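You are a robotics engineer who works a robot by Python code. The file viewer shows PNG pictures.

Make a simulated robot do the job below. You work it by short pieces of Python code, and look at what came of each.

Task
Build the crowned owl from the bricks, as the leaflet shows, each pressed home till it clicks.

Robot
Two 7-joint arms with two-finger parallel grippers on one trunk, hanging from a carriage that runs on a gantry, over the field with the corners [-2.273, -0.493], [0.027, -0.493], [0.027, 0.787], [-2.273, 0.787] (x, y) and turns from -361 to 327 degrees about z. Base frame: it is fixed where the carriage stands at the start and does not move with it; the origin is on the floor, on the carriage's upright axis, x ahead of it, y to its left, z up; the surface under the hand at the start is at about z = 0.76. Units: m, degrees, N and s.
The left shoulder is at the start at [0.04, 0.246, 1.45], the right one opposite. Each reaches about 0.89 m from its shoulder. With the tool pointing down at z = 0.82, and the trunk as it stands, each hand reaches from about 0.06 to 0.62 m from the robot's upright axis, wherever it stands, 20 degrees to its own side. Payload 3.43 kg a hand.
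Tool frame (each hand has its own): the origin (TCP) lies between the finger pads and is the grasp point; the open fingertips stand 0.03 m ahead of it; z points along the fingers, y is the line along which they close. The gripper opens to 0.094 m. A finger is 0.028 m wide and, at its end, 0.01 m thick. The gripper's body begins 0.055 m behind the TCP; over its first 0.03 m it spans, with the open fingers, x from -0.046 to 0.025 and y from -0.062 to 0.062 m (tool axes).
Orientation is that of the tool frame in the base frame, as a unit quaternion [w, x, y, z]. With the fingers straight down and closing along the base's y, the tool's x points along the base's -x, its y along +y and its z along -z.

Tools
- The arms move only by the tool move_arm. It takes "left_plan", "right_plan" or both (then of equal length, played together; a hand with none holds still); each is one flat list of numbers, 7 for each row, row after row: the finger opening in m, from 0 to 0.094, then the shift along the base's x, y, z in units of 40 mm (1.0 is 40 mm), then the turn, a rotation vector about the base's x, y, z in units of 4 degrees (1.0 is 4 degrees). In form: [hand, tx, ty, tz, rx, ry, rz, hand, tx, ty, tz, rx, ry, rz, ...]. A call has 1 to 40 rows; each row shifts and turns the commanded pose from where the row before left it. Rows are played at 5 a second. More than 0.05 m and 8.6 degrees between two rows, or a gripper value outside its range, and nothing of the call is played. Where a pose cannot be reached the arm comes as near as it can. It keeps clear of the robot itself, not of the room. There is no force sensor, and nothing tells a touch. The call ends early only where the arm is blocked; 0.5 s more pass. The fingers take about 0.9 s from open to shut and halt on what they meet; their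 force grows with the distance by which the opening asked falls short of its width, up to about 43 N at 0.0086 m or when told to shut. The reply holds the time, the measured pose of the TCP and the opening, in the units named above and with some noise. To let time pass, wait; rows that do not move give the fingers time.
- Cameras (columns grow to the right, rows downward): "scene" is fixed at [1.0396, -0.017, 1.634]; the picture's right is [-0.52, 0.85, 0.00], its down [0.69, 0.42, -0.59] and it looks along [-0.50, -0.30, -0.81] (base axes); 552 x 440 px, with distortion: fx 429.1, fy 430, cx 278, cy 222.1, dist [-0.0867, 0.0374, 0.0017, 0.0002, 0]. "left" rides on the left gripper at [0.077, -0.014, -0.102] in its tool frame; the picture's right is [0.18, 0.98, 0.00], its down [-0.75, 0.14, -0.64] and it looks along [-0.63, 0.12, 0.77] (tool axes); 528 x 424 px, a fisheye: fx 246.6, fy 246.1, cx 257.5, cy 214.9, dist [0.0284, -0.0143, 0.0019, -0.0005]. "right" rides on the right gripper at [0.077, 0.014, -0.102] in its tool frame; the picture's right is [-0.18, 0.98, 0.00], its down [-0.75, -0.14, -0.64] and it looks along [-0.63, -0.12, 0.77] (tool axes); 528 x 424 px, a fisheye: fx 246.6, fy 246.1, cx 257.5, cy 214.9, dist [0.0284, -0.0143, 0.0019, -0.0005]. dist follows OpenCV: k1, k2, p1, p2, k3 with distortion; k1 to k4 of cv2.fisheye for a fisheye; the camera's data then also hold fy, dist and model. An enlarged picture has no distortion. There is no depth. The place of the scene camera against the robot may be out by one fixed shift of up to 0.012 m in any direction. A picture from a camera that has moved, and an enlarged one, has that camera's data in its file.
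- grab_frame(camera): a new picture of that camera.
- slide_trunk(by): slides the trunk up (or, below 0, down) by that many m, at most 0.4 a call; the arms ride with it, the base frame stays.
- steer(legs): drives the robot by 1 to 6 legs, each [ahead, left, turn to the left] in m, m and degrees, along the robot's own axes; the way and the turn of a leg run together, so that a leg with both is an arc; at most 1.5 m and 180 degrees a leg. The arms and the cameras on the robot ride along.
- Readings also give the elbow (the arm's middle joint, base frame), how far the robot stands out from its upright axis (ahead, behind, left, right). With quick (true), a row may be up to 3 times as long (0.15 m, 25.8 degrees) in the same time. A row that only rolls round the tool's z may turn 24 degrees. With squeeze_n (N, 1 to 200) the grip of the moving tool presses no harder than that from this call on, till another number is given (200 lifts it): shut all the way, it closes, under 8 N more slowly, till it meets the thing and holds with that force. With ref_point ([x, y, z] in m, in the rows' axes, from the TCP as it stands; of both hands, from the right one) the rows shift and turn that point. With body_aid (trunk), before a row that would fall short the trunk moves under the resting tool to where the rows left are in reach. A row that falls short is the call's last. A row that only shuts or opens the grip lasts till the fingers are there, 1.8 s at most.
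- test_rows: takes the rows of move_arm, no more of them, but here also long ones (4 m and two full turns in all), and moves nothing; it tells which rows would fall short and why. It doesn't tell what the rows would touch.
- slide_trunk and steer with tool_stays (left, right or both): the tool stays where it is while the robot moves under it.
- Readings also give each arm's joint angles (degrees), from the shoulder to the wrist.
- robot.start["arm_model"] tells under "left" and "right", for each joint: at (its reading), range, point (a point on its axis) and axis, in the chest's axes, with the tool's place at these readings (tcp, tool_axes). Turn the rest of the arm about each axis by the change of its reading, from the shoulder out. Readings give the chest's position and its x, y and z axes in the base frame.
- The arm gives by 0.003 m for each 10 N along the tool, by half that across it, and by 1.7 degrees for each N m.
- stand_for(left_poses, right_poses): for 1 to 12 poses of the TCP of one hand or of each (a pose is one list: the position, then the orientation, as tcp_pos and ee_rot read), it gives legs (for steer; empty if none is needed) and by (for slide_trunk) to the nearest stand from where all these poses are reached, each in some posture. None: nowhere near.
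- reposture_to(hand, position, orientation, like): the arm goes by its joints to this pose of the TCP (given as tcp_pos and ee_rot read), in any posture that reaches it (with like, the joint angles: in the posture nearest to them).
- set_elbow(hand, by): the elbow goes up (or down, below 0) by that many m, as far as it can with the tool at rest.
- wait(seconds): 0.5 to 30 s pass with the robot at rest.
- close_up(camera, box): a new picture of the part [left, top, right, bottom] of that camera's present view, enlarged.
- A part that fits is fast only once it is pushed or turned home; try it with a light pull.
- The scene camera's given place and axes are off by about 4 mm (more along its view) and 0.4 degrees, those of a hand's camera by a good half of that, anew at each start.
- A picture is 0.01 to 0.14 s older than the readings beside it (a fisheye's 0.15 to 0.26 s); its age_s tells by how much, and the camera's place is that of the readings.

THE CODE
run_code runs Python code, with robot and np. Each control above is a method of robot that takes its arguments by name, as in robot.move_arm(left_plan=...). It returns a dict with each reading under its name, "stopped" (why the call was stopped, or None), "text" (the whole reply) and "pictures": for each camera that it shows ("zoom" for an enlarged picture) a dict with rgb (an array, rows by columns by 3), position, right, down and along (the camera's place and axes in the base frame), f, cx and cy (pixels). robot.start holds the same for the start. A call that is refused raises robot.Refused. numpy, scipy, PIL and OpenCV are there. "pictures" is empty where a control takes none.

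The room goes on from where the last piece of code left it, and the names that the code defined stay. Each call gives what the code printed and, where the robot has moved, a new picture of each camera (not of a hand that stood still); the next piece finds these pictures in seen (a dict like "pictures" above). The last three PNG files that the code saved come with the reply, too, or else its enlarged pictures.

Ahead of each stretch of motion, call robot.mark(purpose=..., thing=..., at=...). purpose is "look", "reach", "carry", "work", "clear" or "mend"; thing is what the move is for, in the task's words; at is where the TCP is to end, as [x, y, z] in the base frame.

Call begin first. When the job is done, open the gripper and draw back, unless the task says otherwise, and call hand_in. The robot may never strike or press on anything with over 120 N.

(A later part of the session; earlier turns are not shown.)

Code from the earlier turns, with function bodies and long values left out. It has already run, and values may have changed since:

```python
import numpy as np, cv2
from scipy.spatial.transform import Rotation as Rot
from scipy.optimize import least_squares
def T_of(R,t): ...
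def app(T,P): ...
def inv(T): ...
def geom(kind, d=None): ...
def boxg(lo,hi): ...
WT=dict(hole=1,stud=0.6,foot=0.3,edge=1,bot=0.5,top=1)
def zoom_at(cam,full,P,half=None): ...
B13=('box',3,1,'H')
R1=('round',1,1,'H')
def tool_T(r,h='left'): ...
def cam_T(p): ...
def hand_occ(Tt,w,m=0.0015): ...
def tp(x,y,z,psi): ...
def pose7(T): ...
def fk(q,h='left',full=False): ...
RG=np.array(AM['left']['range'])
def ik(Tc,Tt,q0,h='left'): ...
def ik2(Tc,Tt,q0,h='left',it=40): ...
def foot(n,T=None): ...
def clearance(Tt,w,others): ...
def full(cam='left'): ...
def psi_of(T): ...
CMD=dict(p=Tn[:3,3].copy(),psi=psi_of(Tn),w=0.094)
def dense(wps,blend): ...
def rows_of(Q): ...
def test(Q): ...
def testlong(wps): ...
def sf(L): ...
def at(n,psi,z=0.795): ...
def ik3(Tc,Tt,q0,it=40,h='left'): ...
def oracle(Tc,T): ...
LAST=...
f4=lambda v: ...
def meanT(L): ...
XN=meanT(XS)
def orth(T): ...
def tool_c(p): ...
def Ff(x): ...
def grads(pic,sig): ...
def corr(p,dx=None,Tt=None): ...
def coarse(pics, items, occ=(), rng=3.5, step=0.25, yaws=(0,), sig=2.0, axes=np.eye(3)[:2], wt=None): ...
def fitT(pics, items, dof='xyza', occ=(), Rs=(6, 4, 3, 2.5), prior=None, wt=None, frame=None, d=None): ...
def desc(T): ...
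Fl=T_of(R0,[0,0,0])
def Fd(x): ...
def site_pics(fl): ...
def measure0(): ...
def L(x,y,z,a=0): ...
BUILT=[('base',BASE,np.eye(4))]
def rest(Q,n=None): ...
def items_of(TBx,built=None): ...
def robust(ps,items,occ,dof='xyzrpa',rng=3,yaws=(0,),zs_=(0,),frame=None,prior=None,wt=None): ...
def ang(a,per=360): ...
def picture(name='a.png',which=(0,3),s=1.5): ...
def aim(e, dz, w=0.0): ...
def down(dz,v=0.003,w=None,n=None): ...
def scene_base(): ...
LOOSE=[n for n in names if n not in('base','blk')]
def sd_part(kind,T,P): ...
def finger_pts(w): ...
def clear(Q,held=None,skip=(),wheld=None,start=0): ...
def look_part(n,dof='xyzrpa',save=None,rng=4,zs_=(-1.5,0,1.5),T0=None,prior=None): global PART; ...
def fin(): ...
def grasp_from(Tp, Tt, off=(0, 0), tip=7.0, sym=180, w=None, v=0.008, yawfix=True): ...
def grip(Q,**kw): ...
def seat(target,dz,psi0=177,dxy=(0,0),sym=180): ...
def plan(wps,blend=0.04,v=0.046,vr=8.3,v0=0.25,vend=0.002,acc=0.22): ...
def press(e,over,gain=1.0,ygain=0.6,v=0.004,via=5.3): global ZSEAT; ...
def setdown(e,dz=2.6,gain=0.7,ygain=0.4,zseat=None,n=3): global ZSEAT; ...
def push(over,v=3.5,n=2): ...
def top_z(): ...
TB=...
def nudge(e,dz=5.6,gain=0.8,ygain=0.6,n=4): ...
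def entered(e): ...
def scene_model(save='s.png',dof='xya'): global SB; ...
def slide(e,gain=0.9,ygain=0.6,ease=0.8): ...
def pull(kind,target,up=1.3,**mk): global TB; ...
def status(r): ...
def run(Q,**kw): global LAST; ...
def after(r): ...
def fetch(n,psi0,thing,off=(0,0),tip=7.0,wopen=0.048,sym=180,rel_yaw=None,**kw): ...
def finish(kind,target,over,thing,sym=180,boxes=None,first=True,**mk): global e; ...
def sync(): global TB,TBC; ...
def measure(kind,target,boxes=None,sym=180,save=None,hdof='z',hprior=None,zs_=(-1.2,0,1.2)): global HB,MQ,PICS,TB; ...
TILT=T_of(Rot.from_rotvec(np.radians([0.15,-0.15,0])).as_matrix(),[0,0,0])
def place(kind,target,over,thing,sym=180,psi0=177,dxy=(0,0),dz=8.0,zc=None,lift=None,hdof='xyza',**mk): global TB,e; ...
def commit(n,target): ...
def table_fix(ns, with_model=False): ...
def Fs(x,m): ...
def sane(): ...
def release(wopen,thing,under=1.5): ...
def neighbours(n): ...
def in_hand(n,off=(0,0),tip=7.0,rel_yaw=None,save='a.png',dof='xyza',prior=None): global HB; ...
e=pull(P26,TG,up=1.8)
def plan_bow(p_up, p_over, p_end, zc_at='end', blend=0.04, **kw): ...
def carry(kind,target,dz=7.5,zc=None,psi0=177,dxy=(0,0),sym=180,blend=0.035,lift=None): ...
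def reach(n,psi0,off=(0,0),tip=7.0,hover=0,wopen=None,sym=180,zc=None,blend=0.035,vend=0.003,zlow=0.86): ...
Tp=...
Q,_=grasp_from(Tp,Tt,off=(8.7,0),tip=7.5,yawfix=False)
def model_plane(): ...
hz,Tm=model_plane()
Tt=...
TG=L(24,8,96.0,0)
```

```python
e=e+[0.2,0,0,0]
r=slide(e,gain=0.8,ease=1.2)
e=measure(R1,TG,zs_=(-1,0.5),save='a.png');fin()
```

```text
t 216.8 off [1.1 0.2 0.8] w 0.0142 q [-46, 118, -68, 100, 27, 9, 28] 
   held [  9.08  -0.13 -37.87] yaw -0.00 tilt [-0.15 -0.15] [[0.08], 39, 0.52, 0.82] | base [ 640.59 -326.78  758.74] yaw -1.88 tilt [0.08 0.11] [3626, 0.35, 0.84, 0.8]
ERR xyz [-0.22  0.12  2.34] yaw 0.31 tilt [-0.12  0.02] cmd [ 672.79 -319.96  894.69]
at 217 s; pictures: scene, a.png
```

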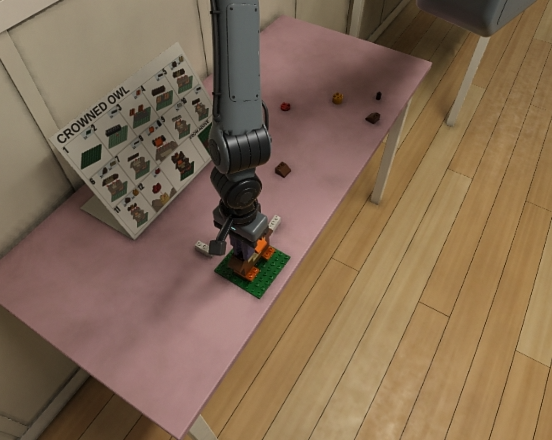

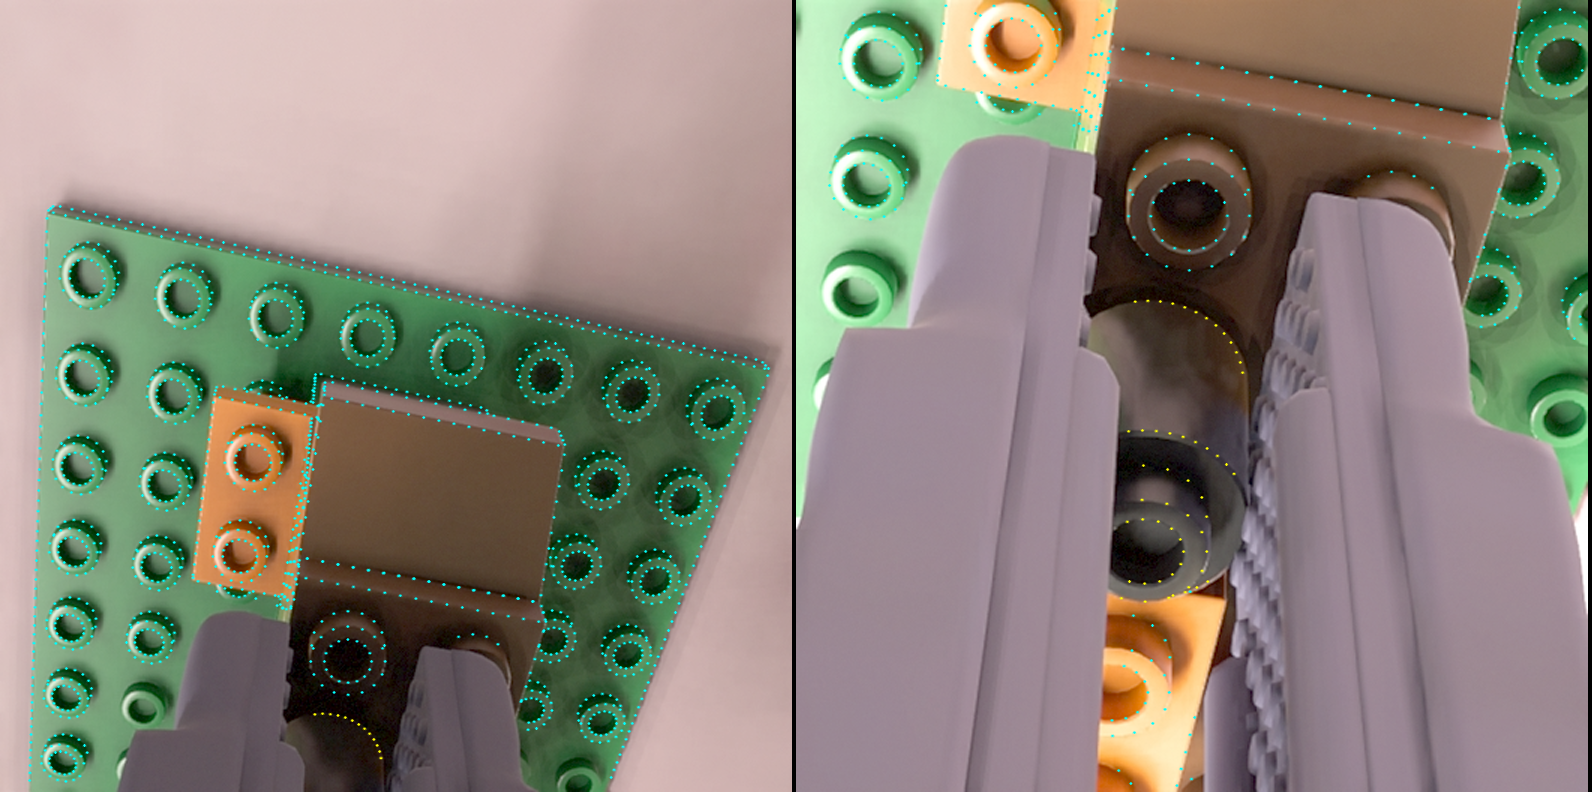

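```python
r=push(5.0,n=3);e=measure(R1,TG,zs_=(-1,0.5),save='a.png')
if -0.7<e[2]<0.2:
    commit('r1a',TG)
    r=release(0.026,'black round brick',under=1.0)
    Q=reach('r1b',160,off=(-8.7,0),tip=7.5,hover=14,wopen=0.032,sym=None);test(Q)
fin()
```

```text
t 218.1 off [0.8 0.3 6. ] w 0.0142 q [-46, 117, -68, 100, 26, 10, 28] 
   held [  9.08  -0.13 -37.8 ] yaw -0.00 tilt [-0.15 -0.15] [[0.15], 39, 0.65, 0.69] | base [ 640.88 -324.83  759.43] yaw -1.93 tilt [0.13 0.02] [3597, 0.35, 0.84, 0.82]
ERR xyz [-0.19  0.08 -0.3 ] yaw 0.26 tilt [ 0.11 -0.09] cmd [ 672.79 -319.96  887.09]
t 219.2 off [ 0.1  0.8 -0.4] w 0.0264 q [-46, 117, -68, 100, 26, 9, 27] 
clear [(8.7, 'f', 'r1b', 22.9), (9.4, 'f', 'r1a', 1.5), (9.5, 'f', 'osl', 1.5), (27.8, 'f', 'p26', 1.5), (34.2, 'f', 't24', 1.5)]
23 rows: left hand would fall short: row 12, 13, 14, 15, 16, 17, 18, 19, 20, 21, 22, 23 (row 12: joint 1, 2 at its end (1 is at the shoulder); short by 0.042 m and 1.0 degrees; another posture of the arm reaches the last pose; with body_aid the robot looks for a place from which the rows are in reach)
at 219 s; pictures: scene, left, a.png
```

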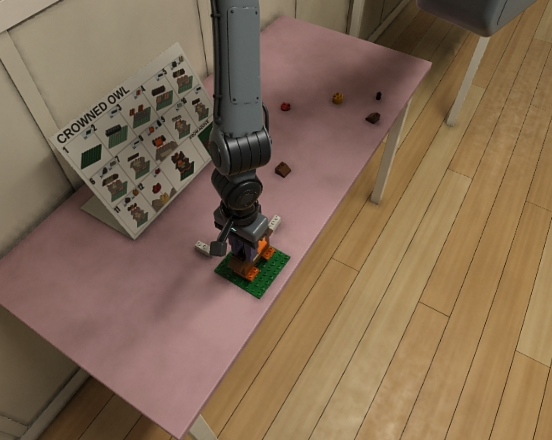

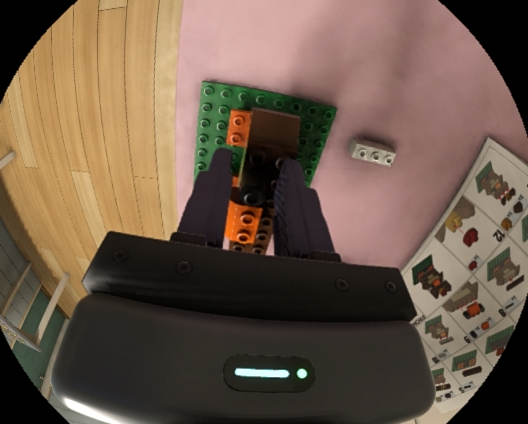

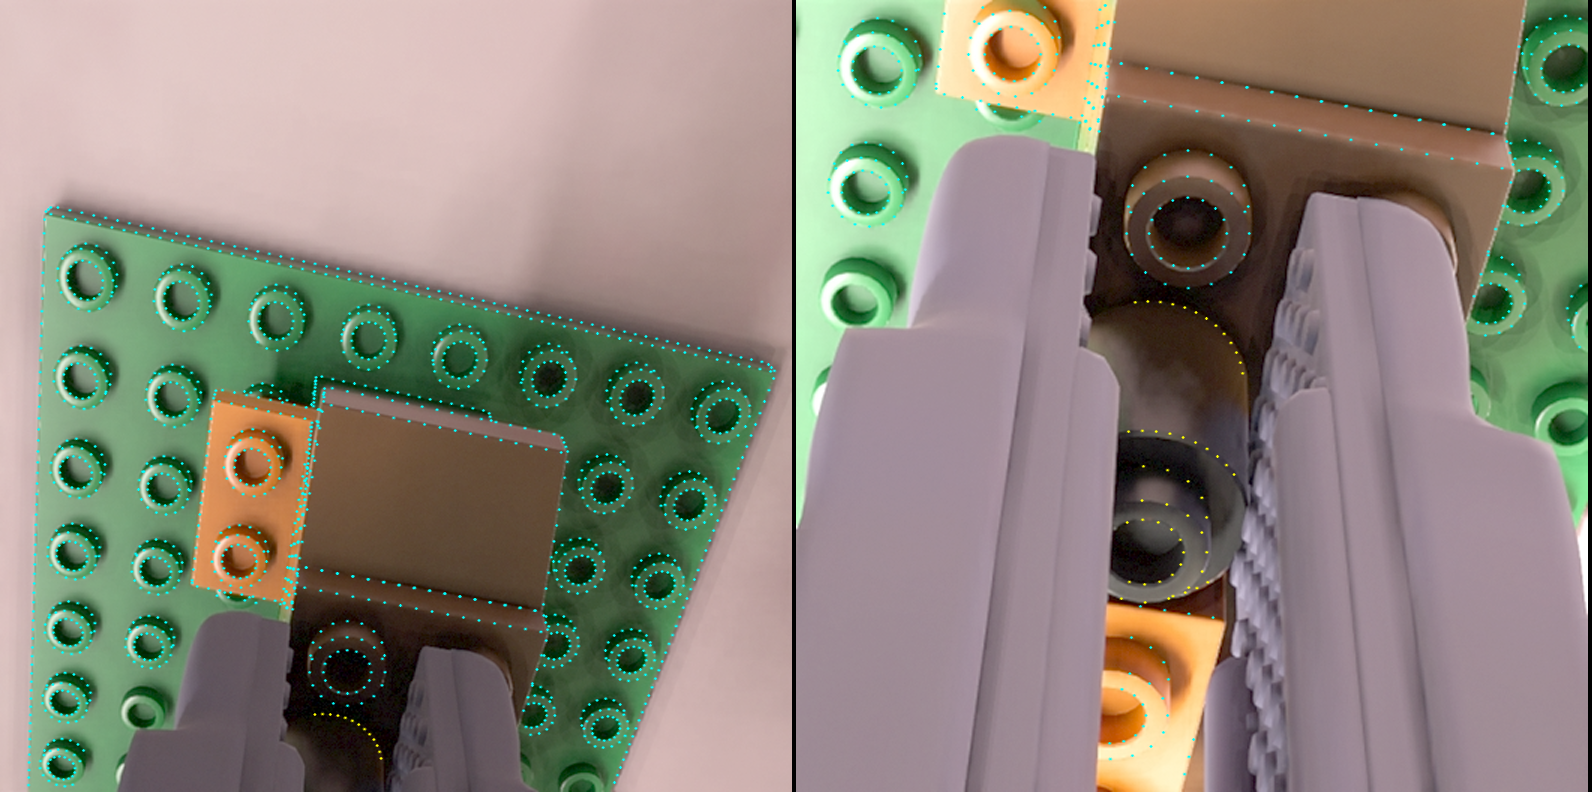

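```python
endp=Q[-1].copy();zc=top_z()+0.055;p=CMD['p']
for ym,zm,v in((-0.45,0.90,0.046),(-0.5,0.92,0.046),(-0.55,0.92,0.046),(-0.5,0.96,0.046),(-0.5,0.92,0.03),(-0.6,0.95,0.046)):
    Qv=plan([np.r_[p[:2],zc,CMD['psi'],0.026],[0.34,ym,zm,170,0.03],np.r_[endp[:2],0.86,endp[3:]],endp],blend=[0.035,0.2,0.035],v=v,vend=0.003)
    print(ym,zm,v,end=' ');test(Qv)
print(LAST['left_elbow'])
```

```text
-0.45 0.9 0.046 23 rows: left hand would fall short: row 12, 13, 14, 15, 16, 17, 18, 19, 20, 21, 22, 23 (row 12: joint 1, 2 at its end (1 is at the shoulder); short by 0.029 m and 1.0 degrees; another posture of the arm reaches the last pose; with body_aid the robot looks for a place from which the rows are in reach)
-0.5 0.92 0.046 24 rows: left hand would fall short: row 13, 14, 15, 16, 17, 18, 19, 20, 21, 22, 23, 24 (row 13: joint 1, 2 at its end (1 is at the shoulder); short by 0.015 m and 0.0 degrees; another posture of the arm reaches the last pose; with body_aid the robot looks for a place from which the rows are in reach)
-0.55 0.92 0.046 24 rows: left hand would fall short: row 14, 15, 16, 17, 18, 19, 20, 21, 22, 23, 24 (row 14: joint 1, 2 at its end (1 is at the shoulder); short by 0.047 m and 1.0 degrees; another posture of the arm reaches the last pose; with body_aid the robot looks for a place from which the rows are in reach)
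-0.5 0.96 0.046 24 rows: left hand would fall short: row 14, 15, 16, 17, 18, 19, 20, 21, 22, 23, 24 (row 14: joint 1, 2 at its end (1 is at the shoulder); short by 0.033 m and 1.0 degrees; another posture of the arm reaches the last pose; with body_aid the robot looks for a place from which the rows are in reach)
-0.5 0.92 0.03 33 rows: left hand would fall short: row 19, 20, 21, 22, 23, 24, 25, 26, 27, 28, 29, 30, 31, 32, 33 (row 19: joint 1, 2 at its end (1 is at the shoulder); short by 0.024 m and 1.0 degrees; another posture of the arm reaches the last pose; with body_aid the robot looks for a place from which the rows are in reach)
-0.6 0.95 0.046 25 rows: left hand would fall short: row 15, 16, 17, 18, 19, 20, 21, 22, 23, 24, 25 (row 15: joint 1, 2 at its end (1 is at the shoulder); short by 0.04 m and 1.0 degrees; another posture of the arm reaches the last pose; with body_aid the robot looks for a place from which the rows are in reach)
[0.5372, -0.3887, 1.4028]
at 219 s; pictures: scene
```

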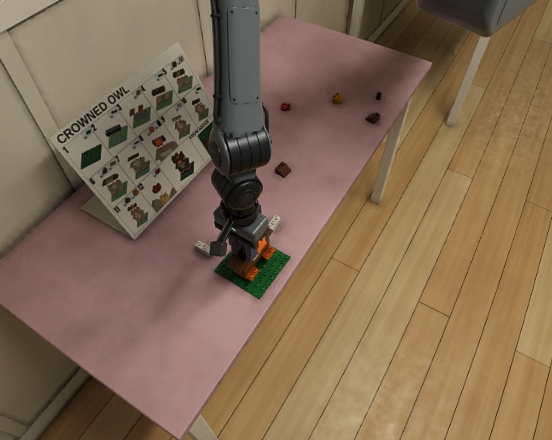

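```python
Tc=T_of(np.array(LAST['chest axes']).T,LAST['chest position'])
qn=np.array(LAST['left_joint angles'])
def ik_near(Tc,Tt,q0):
    Td=inv(Tc)@Tt
    def F(q):
        T=fk(q);return np.r_[(T[:3,3]-Td[:3,3])*1000,Rot.from_matrix(T[:3,:3]@Td[:3,:3].T).as_rotvec()*200,0.02*(q-q0)]
    return least_squares(F,q0,bounds=(RG[:,0],RG[:,1])).x
Ts=tp(p[0]-0.03,p[1]-0.03,0.97,178);qs=ik_near(Tc,Ts,qn)
Te=tp(endp[0],endp[1],0.85,160);qe=ik_near(Tc,Te,np.array([68,0,-117,102,-66,-25,95.]));print(qs.round(),qe.round())
for t in np.linspace(0,1,13):
    T,pts=fk(qs+(qe-qs)*t,full=True);T=Tc@T;print(T[:3,3].round(3),'tilt %.0f'%np.degrees(np.arccos(-T[2,2])),'elbow',app(Tc,pts[3]).round(2))
```

```text
[-41. 132. -74. 112.  29.  12.  30.] [  70.   -7. -114.  103.  -73.  -24.  104.]
code81:12: RuntimeWarning: invalid value encountered in arccos
  T,pts=fk(qs+(qe-qs)*t,full=True);T=Tc@T;print(T[:3,3].round(3),'tilt %.0f'%np.degrees(np.arccos(-T[2,2])),'elbow',app(Tc,pts[3]).round(2))
[ 0.643 -0.35   0.97 ] tilt nan elbow [ 0.49 -0.42  1.47]
[ 0.629 -0.296  0.917] tilt 3 elbow [ 0.54 -0.37  1.44]
[ 0.582 -0.253  0.854] tilt 8 elbow [ 0.57 -0.33  1.4 ]
[ 0.507 -0.226  0.795] tilt 15 elbow [ 0.59 -0.3   1.34]
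[ 0.412 -0.214  0.749] tilt 24 elbow [ 0.58 -0.29  1.27]
[ 0.309 -0.213  0.723] tilt 31 elbow [ 0.56 -0.3   1.2 ]
[ 0.21  -0.217  0.718] tilt 38 elbow [ 0.53 -0.33  1.15]
[ 0.122 -0.224  0.728] tilt 41 elbow [ 0.47 -0.36  1.11]
[ 0.052 -0.231  0.748] tilt 41 elbow [ 0.41 -0.4   1.08]
[-0.    -0.242  0.772] tilt 36 elbow [ 0.34 -0.45  1.09]
[-0.037 -0.258  0.795] tilt 28 elbow [ 0.26 -0.48  1.11]
[-0.064 -0.284  0.82 ] tilt 15 elbow [ 0.19 -0.5   1.15]
[-0.087 -0.319  0.85 ] tilt nan elbow [ 0.12 -0.5   1.2 ]
at 219 s; pictures: none, as the robot has not moved
```

```python
Ts=tp(0.61,-0.345,0.965,175);qs=ik_near(Tc,Ts,qn)
for B,like in(((0.45,-0.41,0.94),(45,100,-105,118,-40,-20,20.)),((0.36,-0.42,0.92),(50,85,-105,125,-45,-30,30.))):
    Te=tp(*B,168);qe=ik_near(Tc,Te,np.array(like));print(qs.round(),qe.round())
    for t in np.linspace(0,1,9):
        T,pts=fk(qs+(qe-qs)*t,full=True);T=Tc@T;print(T[:3,3].round(3),'tilt %.0f'%np.degrees(np.arccos(min(1,-T[2,2]))),'elbow',app(Tc,pts[3]).round(2))
```

```text
[-42. 134. -72. 118.  28.   7.  26.] [ 52. 109. -90. 132. -54. -14.  20.]
[ 0.61  -0.345  0.965] tilt 0 elbow [ 0.48 -0.42  1.48]
[ 0.609 -0.34   0.96 ] tilt 2 elbow [ 0.5  -0.38  1.49]
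[ 0.598 -0.336  0.95 ] tilt 3 elbow [ 0.52 -0.35  1.5 ]
[ 0.579 -0.337  0.939] tilt 2 elbow [ 0.54 -0.31  1.49]
[ 0.554 -0.342  0.929] tilt 1 elbow [ 0.56 -0.28  1.47]
[ 0.526 -0.353  0.923] tilt 1 elbow [ 0.57 -0.25  1.45]
[ 0.497 -0.368  0.922] tilt 1 elbow [ 0.58 -0.24  1.43]
[ 0.471 -0.387  0.928] tilt 1 elbow [ 0.59 -0.23  1.4 ]
[ 0.45 -0.41  0.94] tilt 0 elbow [ 0.59 -0.23  1.38]
[-42. 134. -72. 118.  28.   7.  26.] [ 59.  94. -95. 136. -62. -23.  38.]
[ 0.61  -0.345  0.965] tilt 0 elbow [ 0.48 -0.42  1.48]
[ 0.603 -0.328  0.95 ] tilt 1 elbow [ 0.51 -0.38  1.48]
[ 0.579 -0.316  0.929] tilt 1 elbow [ 0.53 -0.34  1.48]
[ 0.543 -0.313  0.907] tilt 2 elbow [ 0.56 -0.3   1.46]
[ 0.5   -0.319  0.891] tilt 4 elbow [ 0.57 -0.28  1.43]
[ 0.455 -0.334  0.883] tilt 6 elbow [ 0.59 -0.27  1.4 ]
[ 0.414 -0.357  0.886] tilt 7 elbow [ 0.59 -0.27  1.37]
[ 0.382 -0.385  0.898] tilt 5 elbow [ 0.59 -0.28  1.34]
[ 0.36 -0.42  0.92] tilt 0 elbow [ 0.59 -0.3   1.32]
at 219 s; pictures: none, as the robot has not moved
```

```python
robot.mark(purpose='reach',thing='black round brick',at=(endp[:3]-[0,0,0.014]).tolist())
Q=plan([np.r_[p[:2],0.945,CMD['psi'],0.026],[0.61,-0.345,0.965,175,0.032]],blend=0.03,vend=0.015);clear(Q,start=1.0)
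r=run(Q)
Te=tp(0.45,-0.41,0.94,168);qe=ik_near(Tc,Te,np.array((45,100,-105,118,-40,-20,20.)));P7=pose7(Te)
r=robot.reposture_to(hand='left',position=P7[:3],orientation=P7[3:],like=[float(v) for v in qe]);LAST=r;CMD.update(p=Te[:3,3].copy(),psi=168.0);status(r)
Q=plan([[0.28,-0.43,0.90,165,0.032],np.r_[endp[:2],0.86,endp[3:]],endp],blend=[0.15,0.035],vend=0.003);clear(Q)
if 'every row' in test(Q):
    r=run(rest(Q,3))
    Tp,Tt=look_part('r1b',dof='xyz',save='a.png',prior=[5,5,0.3]);scene_model();fin()
```

```text
clear [(2.3, 'f', 'osl', 1.0), (3.2, 'f', 'r1a', 1.0), (15.2, 'f', 'p26', 1.0), (21.6, 'f', 't24', 1.0), (21.7, 'f', 'sl1', 1.0)]
t 220.8 off [-0.5  1.  -1.8] w 0.0318 q [-43, 134, -72, 118, 29, 7, 26] 
t 224.9 off [-0.5 -0.3  0. ] w 0.0318 q [49, 110, -88, 132, -53, -13, 20] 
clear [(8.6, 'f', 'r1b', 17.0), (61.0, 'f', 'sl4', 12.2), (68.4, 'f', 'yel', 11.4)]
17 rows: every row is in reach
t 229.0 off [-1.2 -0.4 -0.7] w 0.0318 q [69, -8, -120, 97, -66, -24, 100] 
r1b [ -77.9  -320.1   758.24] yaw -9.47 tilt [0. 0.] {'n': 111, 'med': 0.75, 'inl': 0.62, 'score': 0.94, 'sd': [0.12, 0.03, 0.24]} 
   vs map [ 1.1  1.4 -1.5]  in tool [-10.19  -2.08 -52.55] yaw -169.37 tilt [-0.11  0.06]
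scene: base moved [-4.67 -1.06  0.  ] yaw 1.00 -> [ 639.6 -326.1  759.7] {'n': 3268, 'med': 0.24, 'inl': 0.93}
at 229 s; pictures: scene, left, a.png
```

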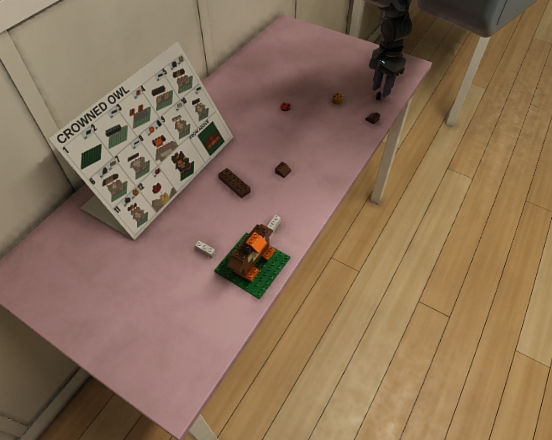

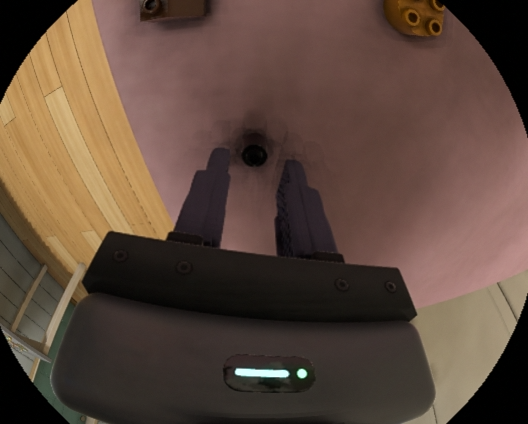

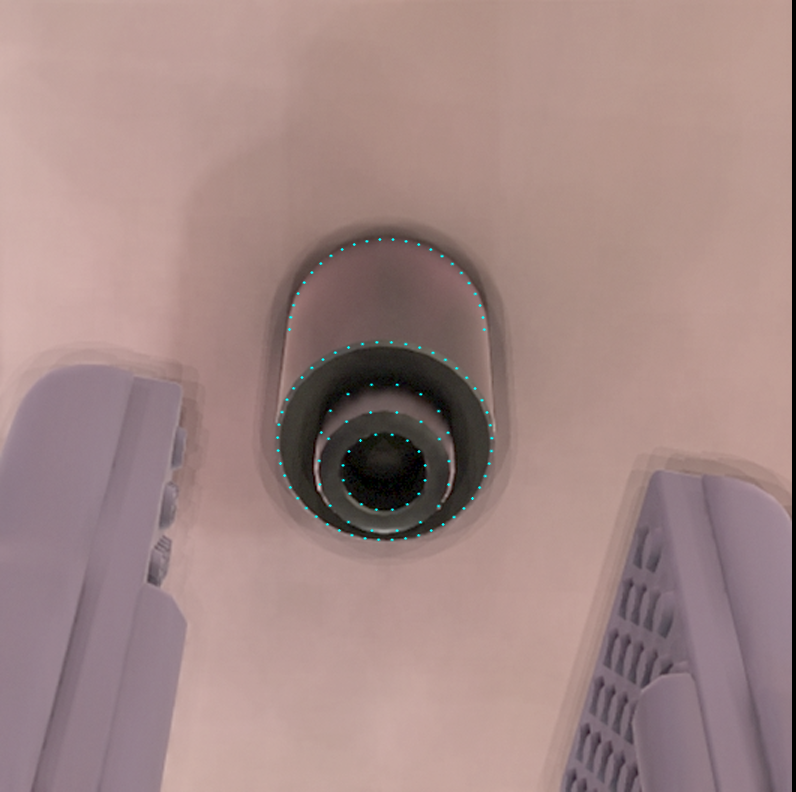

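```python
Pt=table_fix(['sl4','yel'])
rel=inv(Tt@Fl)@Tp
Tp,Tt=look_part('r1b',dof='xy',T0=Tt@Fl@L(rel[0,3]*1e3,rel[1,3]*1e3,Pt[2,3]*1e3)@TILT,zs_=(0,))
Q,_=grasp_from(Tp,Tt,off=(-9,0),tip=7.5,yawfix=False)
r=grip(Q)
Pt=table_fix(['sl4','yel']);Tt=tool_c(full())
for dof,pr in(('xyz',[5,5,3]),('xy',[5,5])):
    T,Tt=look_part('r1b',dof=dof,save='a.png',T0=Tt@Fl@L(-9,0,Pt[2,3]*1e3)@TILT,prior=pr,zs_=(0,))
fin()
```

```text
table in tool [ -0.7   -1.94 -50.69] yaw -0.22 tilt [-0.15  0.03] {'x': [0.15, 0.16, 0.08, -0.16, 0.87, -1.58], 'n': 337, 'med': 0.33, 'inl': 0.86, 'sd': [0.04, 0.07, 0.2, 1.75, 1.98, 0.45], 'score': 0.79}
r1b [ -76.97 -320.33  760.1 ] yaw 160.90 tilt [0.11 0.18] {'n': 112, 'med': 0.53, 'inl': 0.73, 'score': 0.93, 'sd': [0.02, 0.02]} 
   vs map [2.  1.2 0.4]  in tool [-11.14  -2.19 -50.69] yaw 1.00 tilt [-0.15 -0.15]
t 231.0 off [-1.6  0.4 -0.5] w 0.0144 q [67, -8, -121, 96, -65, -25, 98] 
table in tool [ -1.38  -2.33 -37.86] yaw -0.23 tilt [-0.21  0.04] {'x': [-0.0, 0.03, -0.01, -0.71, 0.36, -0.15], 'n': 338, 'med': 0.31, 'inl': 0.85, 'sd': [0.04, 0.06, 0.18, 1.49, 1.84, 0.39], 'score': 0.79}
r1b [ -76.45 -319.51  757.89] yaw 158.91 tilt [0.03 0.24] {'n': 83, 'med': 0.59, 'inl': 0.64, 'score': 0.81, 'sd': [0.21, 0.06, 0.38]} 
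   vs map [ 2.5  2.  -1.8]  in tool [ -8.88  -0.04 -38.79] yaw -1.00 tilt [-0.15 -0.15]
r1b [ -75.9  -319.6   758.81] yaw 158.91 tilt [0.03 0.24] {'n': 83, 'med': 0.59, 'inl': 0.72, 'score': 0.8, 'sd': [0.02, 0.03]} 
   vs map [ 3.1  1.9 -0.9]  in tool [ -9.43  -0.14 -37.86] yaw -1.00 tilt [-0.15 -0.15]
at 231 s; pictures: scene, left, a.png
```

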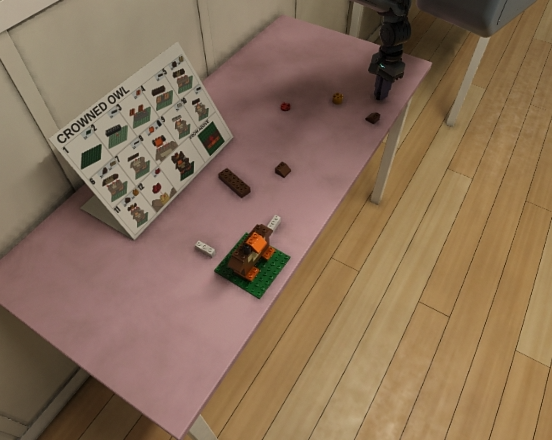

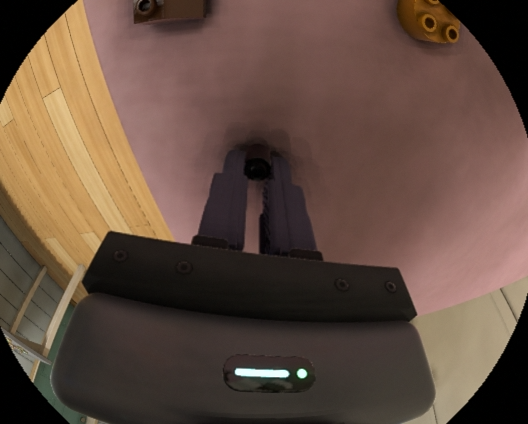

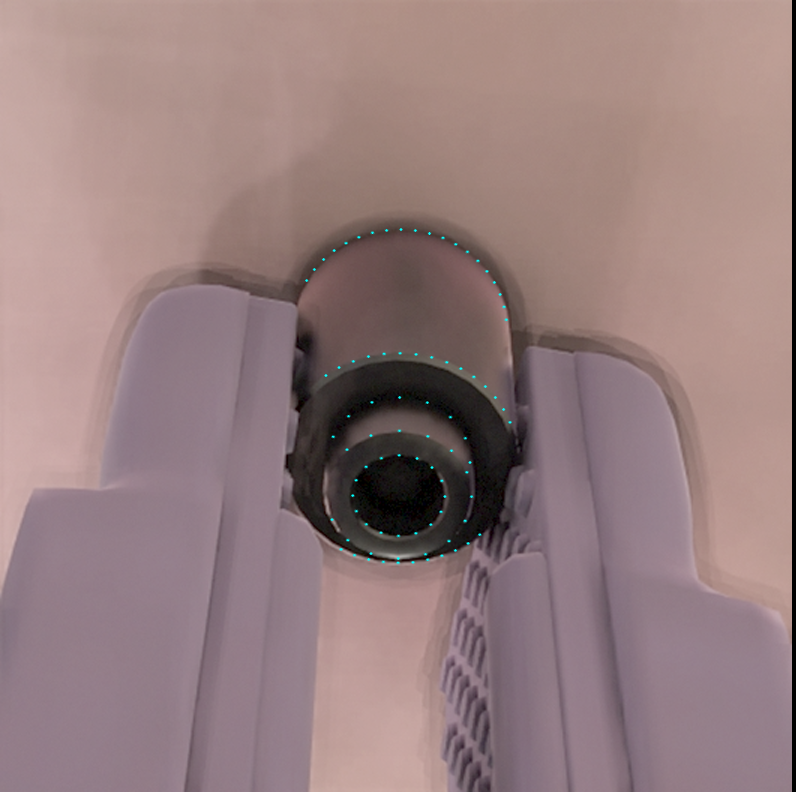

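```python
def entered(e): return e[2]<3.8 and np.hypot(e[0],e[1])<0.45
def finish(kind,target,over,thing,sym=180,boxes=None,first=True,do_push=True,**mk):
    global e
    M=lambda:measure(kind,target,sym=sym,boxes=boxes,zs_=(-1,0.5),**mk)
    odd=lambda:not sane() or np.hypot(e[0],e[1])>7 or abs(e[3])>8
    for it in range(2):
        if odd(): print('STOP: odd measurement');picture();return False
        if (it>0 or not first) and np.hypot(e[0],e[1])+abs(np.radians(e[3]))*geom(kind)['a']*1e3*0.6<1.6: break
        r=nudge(e,dz=min(5.9-0.4*it,e[2]),gain=0.8,ygain=0.7 if abs(e[3])<1 else 0.9,n=3);e=M()
    robot.mark(purpose='work',thing=thing,at=aim(e,0)[:3].tolist())
    r=setdown(e,gain=0.75,dz=2.9);e=M()
    for it in range(3):
        if entered(e) or odd() or np.hypot(e[0],e[1])<0.45: break
        r=slide(e,ease=1.1);e=M()
    if not(entered(e) and sane()): print('NOT ENTERED');picture();return False
    if not do_push: print('ENTERED');picture();return True
    r=push(over,n=3);e=M();picture()
    print('SEATED' if -0.6<e[2]<0.3 else 'NOT HOME');return -0.6<e[2]<0.3
HB=inv(Fl)@L(-9.43,-0.14,-37.86)@TILT;LOOSE.remove('r1b')
BOX=([200,10,330,140],[115,35,245,165],[275,50,405,180],[212,120,304,212]);TG=L(-24,8,96.0,0)
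ok=place(R1,TG,5.0,'black round brick',sym=180,psi0=177,hdof='z',dz=8.5,dxy=(-3.6,0));fin()
```

```text
clear [(3.9, 'h', 'p26', 22.0), (4.2, 'h', 'osl', 20.8), (7.3, 'f', 'osl', 22.0), (10.3, 'h', 't24', 22.0), (10.4, 'h', 'sl2', 22.0)]
22 rows: every row is in reach
t 236.3 off [-0.4  0.6 -1.7] w 0.0144 q [76, 128, -119, 113, -50, -7, -8] 
   held [ -9.43  -0.14 -37.87] yaw -0.00 tilt [-0.15 -0.15] [[-0.01], 64, 0.4, 0.84] | base [ 639.86 -325.64  760.45] yaw -1.95 tilt [0.22 0.07] [4522, 0.38, 0.84, 0.82]
ERR xyz [-5.85  0.58  7.63] yaw -0.23 tilt [-0.33 -0.05] cmd [ 602.9  -316.97  901.56]
t 237.6 off [-0.7  0.8 -0. ] w 0.0144 q [76, 128, -119, 112, -50, -6, -9] 
   held [ -9.43  -0.14 -37.91] yaw -0.00 tilt [-0.15 -0.15] [[-0.05], 64, 0.42, 0.75] | base [ 640.5  -325.81  758.45] yaw -1.89 tilt [0.19 0.05] [4365, 0.39, 0.85, 0.82]
ERR xyz [-1.24  0.49  6.39] yaw 0.13 tilt [-0.03  0.11] cmd [ 607.56 -317.62  899.83]
t 239.1 off [-0.1 -0.6  2.1] w 0.0144 q [76, 128, -119, 111, -50, -6, -9] 
   held [ -9.43  -0.14 -37.91] yaw -0.00 tilt [-0.15 -0.15] [[-0.05], 63, 0.45, 0.78] | base [ 640.57 -325.88  760.15] yaw -1.85 tilt [0.2  0.03] [4265, 0.39, 0.85, 0.82]
ERR xyz [ 0.61 -1.02  4.45] yaw 0.08 tilt [0.02 0.14] cmd [ 608.48 -318.01  896.34]
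t 240.6 off [ 0.3 -1.5  2.1] w 0.0144 q [76, 128, -119, 111, -50, -6, -9] 
   held [ -9.43  -0.14 -37.91] yaw -0.00 tilt [-0.15 -0.15] [[-0.05], 65, 0.39, 0.74] | base [ 639.94 -326.12  758.64] yaw -1.92 tilt [0.15 0.22] [4271, 0.38, 0.85, 0.84]
ERR xyz [ 0.62 -1.01  4.46] yaw 0.09 tilt [-0.1  0.2] cmd [ 607.96 -317.07  896.34]
t 242.1 off [-0.1  0.   0.2] w 0.0144 q [78, 128, -120, 111, -50, -6, -9] 
   held [ -9.43  -0.14 -37.91] yaw -0.00 tilt [-0.15 -0.15] [[-0.05], 65, 0.44, 0.83] | base [ 639.07 -325.53  758.46] yaw -1.99 tilt [0.23 0.04] [4225, 0.4, 0.85, 0.82]
ERR xyz [0.26 0.16 3.35] yaw 0.21 tilt [-0.    0.15] cmd [ 607.43 -316.14  896.34]
t 243.4 off [-0.2 -2.3  4.8] w 0.0144 q [78, 128, -120, 111, -50, -6, -9] 
   held [ -9.43  -0.14 -37.89] yaw -0.00 tilt [-0.15 -0.15] [[-0.03], 63, 0.51, 0.83] | base [ 641.03 -324.27  758.62] yaw -2.10 tilt [0.09 0.06] [4104, 0.39, 0.84, 0.83]
ERR xyz [0.3  0.09 0.16] yaw 0.23 tilt [-0.1   0.08] cmd [ 607.43 -316.14  888.44]
SEATED
at 243 s; pictures: scene, left, a.png
```

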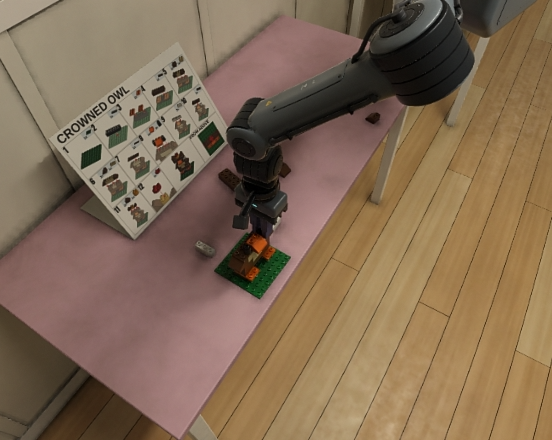

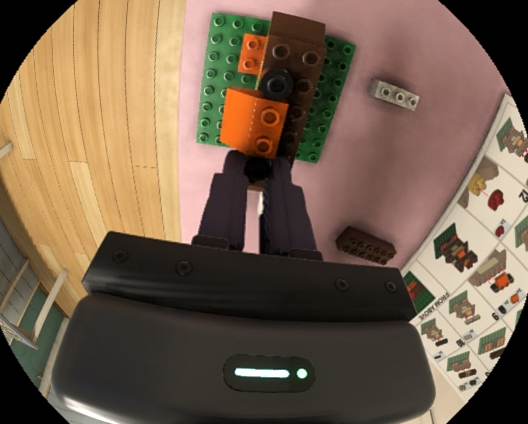

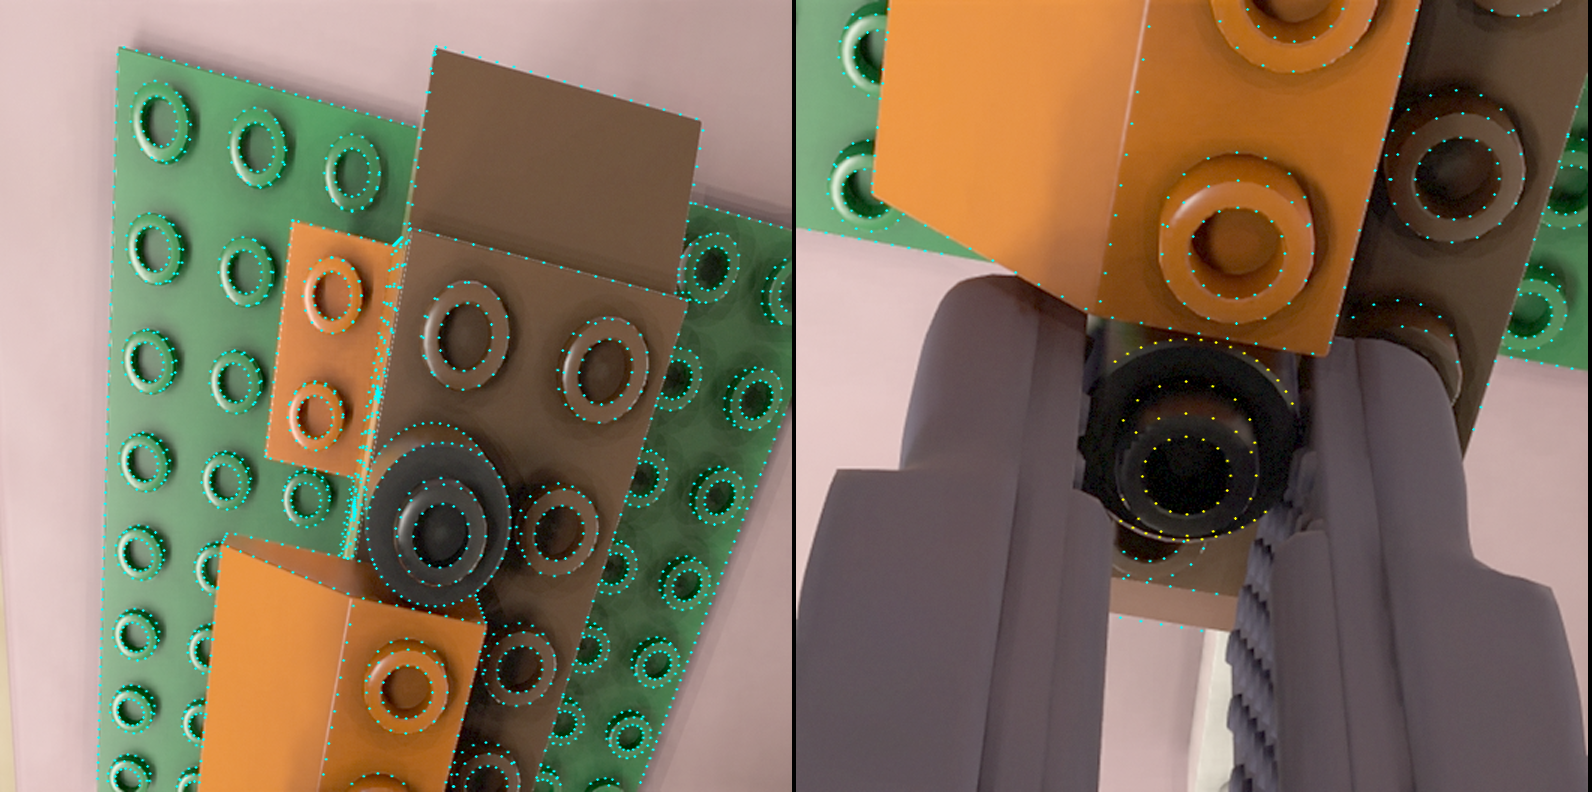

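```python
commit('r1b',TG)
r=release(0.026,'black round brick',under=1.0)
def cam_pts():
    g=np.array([[a,b,c] for a in(-0.021,0,0.021) for b in(-0.021,0,0.021) for c in(0.003,-0.02,-0.04)]);body=np.array([[x,y,-0.055] for x in np.linspace(-0.046,0.025,8) for y in np.linspace(-0.062,0.062,12)])
    return np.vstack([app(XN,g),body])
def clear_body(Q):
    P=np.vstack([np.r_[CMD['p'],CMD['psi'],CMD['w']],Q]);t=np.arange(0,len(P)-0.99,0.34);P=np.stack([np.interp(t,np.arange(len(P)),P[:,k]) for k in range(5)],1);cp=cam_pts()
    print('camera/body clear',min((round(sd_part(k,TB@T,app(tp(*q[:4]),cp)).min()*1e3,1),n,round(ti,1)) for ti,q in zip(t,P) for n,k,T in BUILT))
Q=reach('w2',183,off=(-24,0),tip=7.0,hover=15,wopen=0.032,zlow=0.93,blend=0.04);clear_body(Q);print(Q[:,:4].round(3))
Qg=np.vstack([Q,Q[-1]-[0,0,0.016,0,0]]);clear_body(Qg)
test(Qg)
```

```text
t 244.5 off [-0.  -0.8 -0.3] w 0.0265 q [78, 128, -121, 111, -49, -6, -9] 
clear [(8.8, 'f', 'w2', 9.9), (10.5, 'f', 'r1b', 1.5), (17.6, 'f', 'osl', 1.5), (27.8, 'f', 'p26', 1.5), (34.2, 'f', 'sl2', 1.5)]
camera/body clear (np.float64(30.5), 'r1b', np.float64(9.9))
[[  0.607  -0.316   0.906 178.103]
 [  0.593  -0.32    0.927 178.688]
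 [  0.557  -0.329   0.932 180.282]
 [  0.518  -0.338   0.926 182.029]
 [  0.5    -0.343   0.892 182.784]
 [  0.5    -0.343   0.86  182.788]
 [  0.5    -0.343   0.836 182.788]
 [  0.5    -0.343   0.822 182.788]
 [  0.5    -0.343   0.815 182.788]
 [  0.5    -0.343   0.811 182.788]]
camera/body clear (np.float64(22.2), 'r1b', np.float64(10.9))
11 rows: every row is in reach
at 245 s; pictures: scene, left
```

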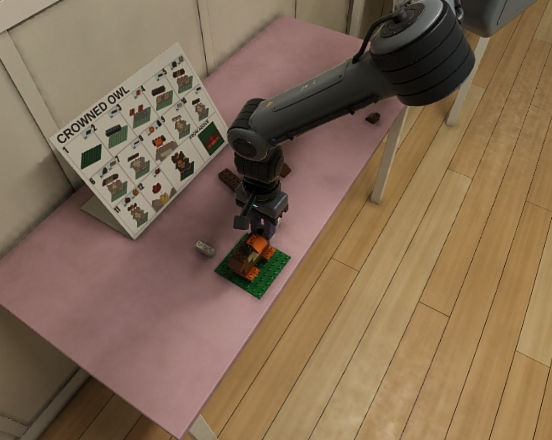

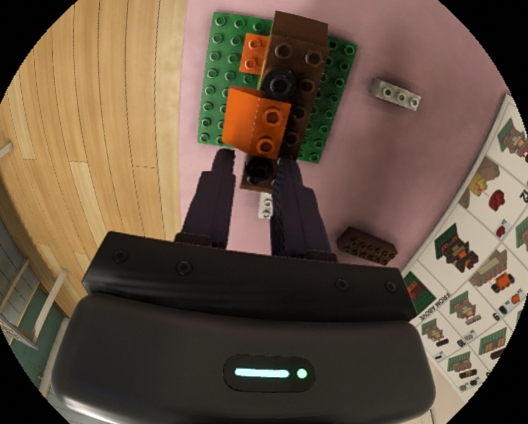

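```python
robot.mark(purpose='reach',thing='white 1x3 brick',at=(Q[-1,:3]-[0,0,0.015]).tolist())
r=run(rest(Q,3))
Tp,Tt=look_part('w2',dof='xyza',save='b.png')
rel=inv(Tt@Fl)@Tp
if abs(rel[0,3]*1e3+24)<4.5 and abs(rel[1,3])<0.004 and abs(rel[2,3]*1e3+52)<4:
    Q,_=grasp_from(Tp,Tt,off=(-24,0),tip=6.5)
    r=grip(Q)
    in_hand('w2',off=(-24,0),tip=6.5)
fin()
```

```text
t 247.2 off [-3.7  1.1 -1.1] w 0.0315 q [72, 105, -136, 116, -28, -18, 14] 
w2 [ 524.58 -342.9   759.41] yaw 2.59 tilt [0. 0.] {'n': 244, 'med': 0.3, 'inl': 0.86, 'score': 0.88, 'sd': [0.05, 0.02, 0.15, 1.18]} 
   vs map [ 0.3 -1.4 -0.3]  in tool [-26.67   2.26 -51.52] yaw 179.87 tilt [0.09 0.17]
t 249.2 off [-2.   0.2 -2.5] w 0.0147 q [65, 100, -134, 113, -22, -17, 16] 
w2 [ 525.79 -339.89  758.47] yaw 3.29 tilt [0.36 0.2 ] {'n': 205, 'med': 0.49, 'inl': 0.84, 'score': 0.86, 'sd': [0.06, 0.03, 0.14, 1.53]} 
   vs map [ 1.5  1.6 -1.2]  in tool [-23.89  -0.22 -35.05] yaw -179.42 tilt [-0.15 -0.15]
   neighbours []
at 249 s; pictures: scene, left, b.png, a.png
```

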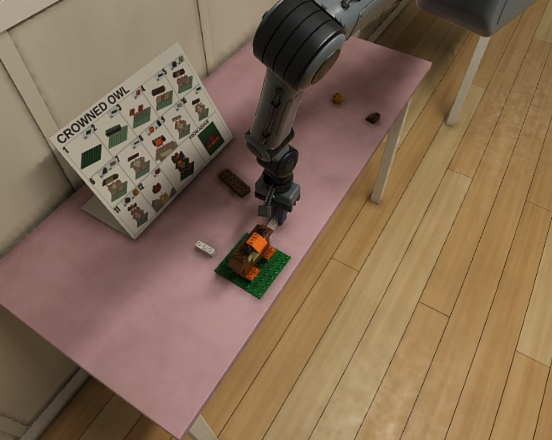

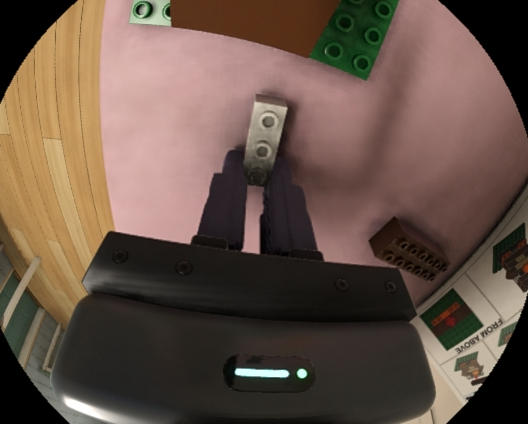

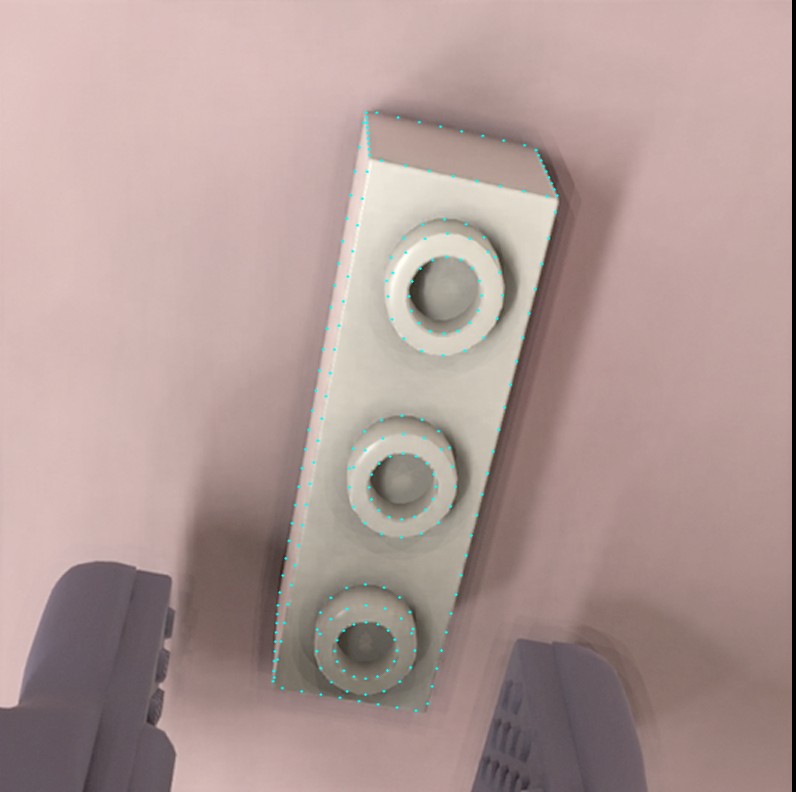

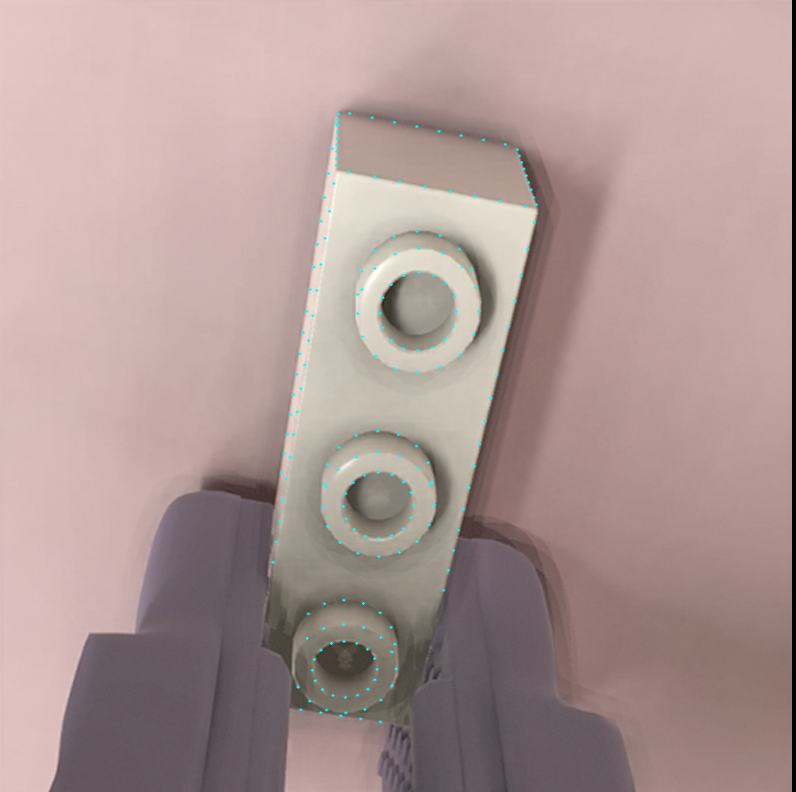

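```python
def model_plane(cs):
    fl=full();Tt=tool_c(fl);occ=hand_occ(Tt,LAST['left_grip_width'],0.003)+[(boxg((-0.05,-0.075,-0.16),(0.03,0.075,-0.05)),Tt)];sync()
    ps=[corr(zoom_at('left',corr(fl),app(TB,c),half=50)) for c in cs]
    G,i=robust(ps,items_of(TB),occ,'xyzrpa',rng=4.5,zs_=(-1.5,0,1.5),prior=[5,5,3,3,3,20]);T=G@TB
    n=T[:3,2];z=T[2,3]-(n[:2]@(Tt[:2,3]-T[:2,3]))/n[2];print('model',desc(T),i,'table under tool',(z-Tt[2,3])*1e3);return z-Tt[2,3],T
hz,Tm=model_plane(([-0.05,0.055,0.006],[-0.05,-0.05,0.006]))
p_,occ=PART;Tt=tool_c(full())
for wt in(WT,dict(hole=1,stud=1)):
    G,i=fitT([p_],[(B13,Tt@HB)],'xyza',occ,wt=wt,Rs=(4,3,2.5));print(desc(inv(Tt@Fl)@G@Tt@HB),i['sd'])
TG=L(-24,-8,96.0)
sync();Q=carry(B13,TG,dz=8.5,dxy=(-2.5,-3.5),lift=0.93,blend=0.03);clear_body(Q);print(Q[:,:4].round(3));test(Q)
```

```text
model [ 640.64 -323.46  758.07] yaw -2.07 tilt [0.18 0.1 ] {'x': [-0.01, -0.04, -0.21, -1.9, 3.08, -0.26], 'n': 440, 'med': 0.34, 'inl': 0.86, 'sd': [0.02, 0.02, 0.04, 0.4, 0.44, 0.29], 'score': 0.85} table under tool -35.06333065026723
[-23.89  -0.21 -35.06] yaw -179.39 tilt [-0.15 -0.15] [0.06, 0.03, 0.14, 1.52]
[-23.94  -0.23 -34.96] yaw -179.41 tilt [-0.15 -0.15] [0.08, 0.03, 0.19, 2.02]
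clear [(3.9, 'h', 'p26', 10.0), (4.0, 'h', 'osl', 8.0), (4.1, 'h', 'r1b', 8.0), (4.8, 'f', 'r1b', 10.0), (9.0, 'f', 'p26', 10.0)]
camera/body clear (np.float64(17.6), 'r1b', np.float64(0.0))
[[  0.503  -0.345   0.811 182.658]
 [  0.503  -0.345   0.839 182.658]
 [  0.503  -0.345   0.88  182.658]
 [  0.51   -0.344   0.923 182.24 ]
 [  0.547  -0.34    0.934 180.001]
 [  0.578  -0.337   0.933 178.164]
 [  0.588  -0.336   0.917 177.527]
 [  0.589  -0.336   0.907 177.484]
 [  0.589  -0.336   0.901 177.484]
 [  0.589  -0.336   0.899 177.484]]
10 rows: every row is in reach
at 249 s; pictures: scene, 961_zoom.png, 962_zoom.png
```

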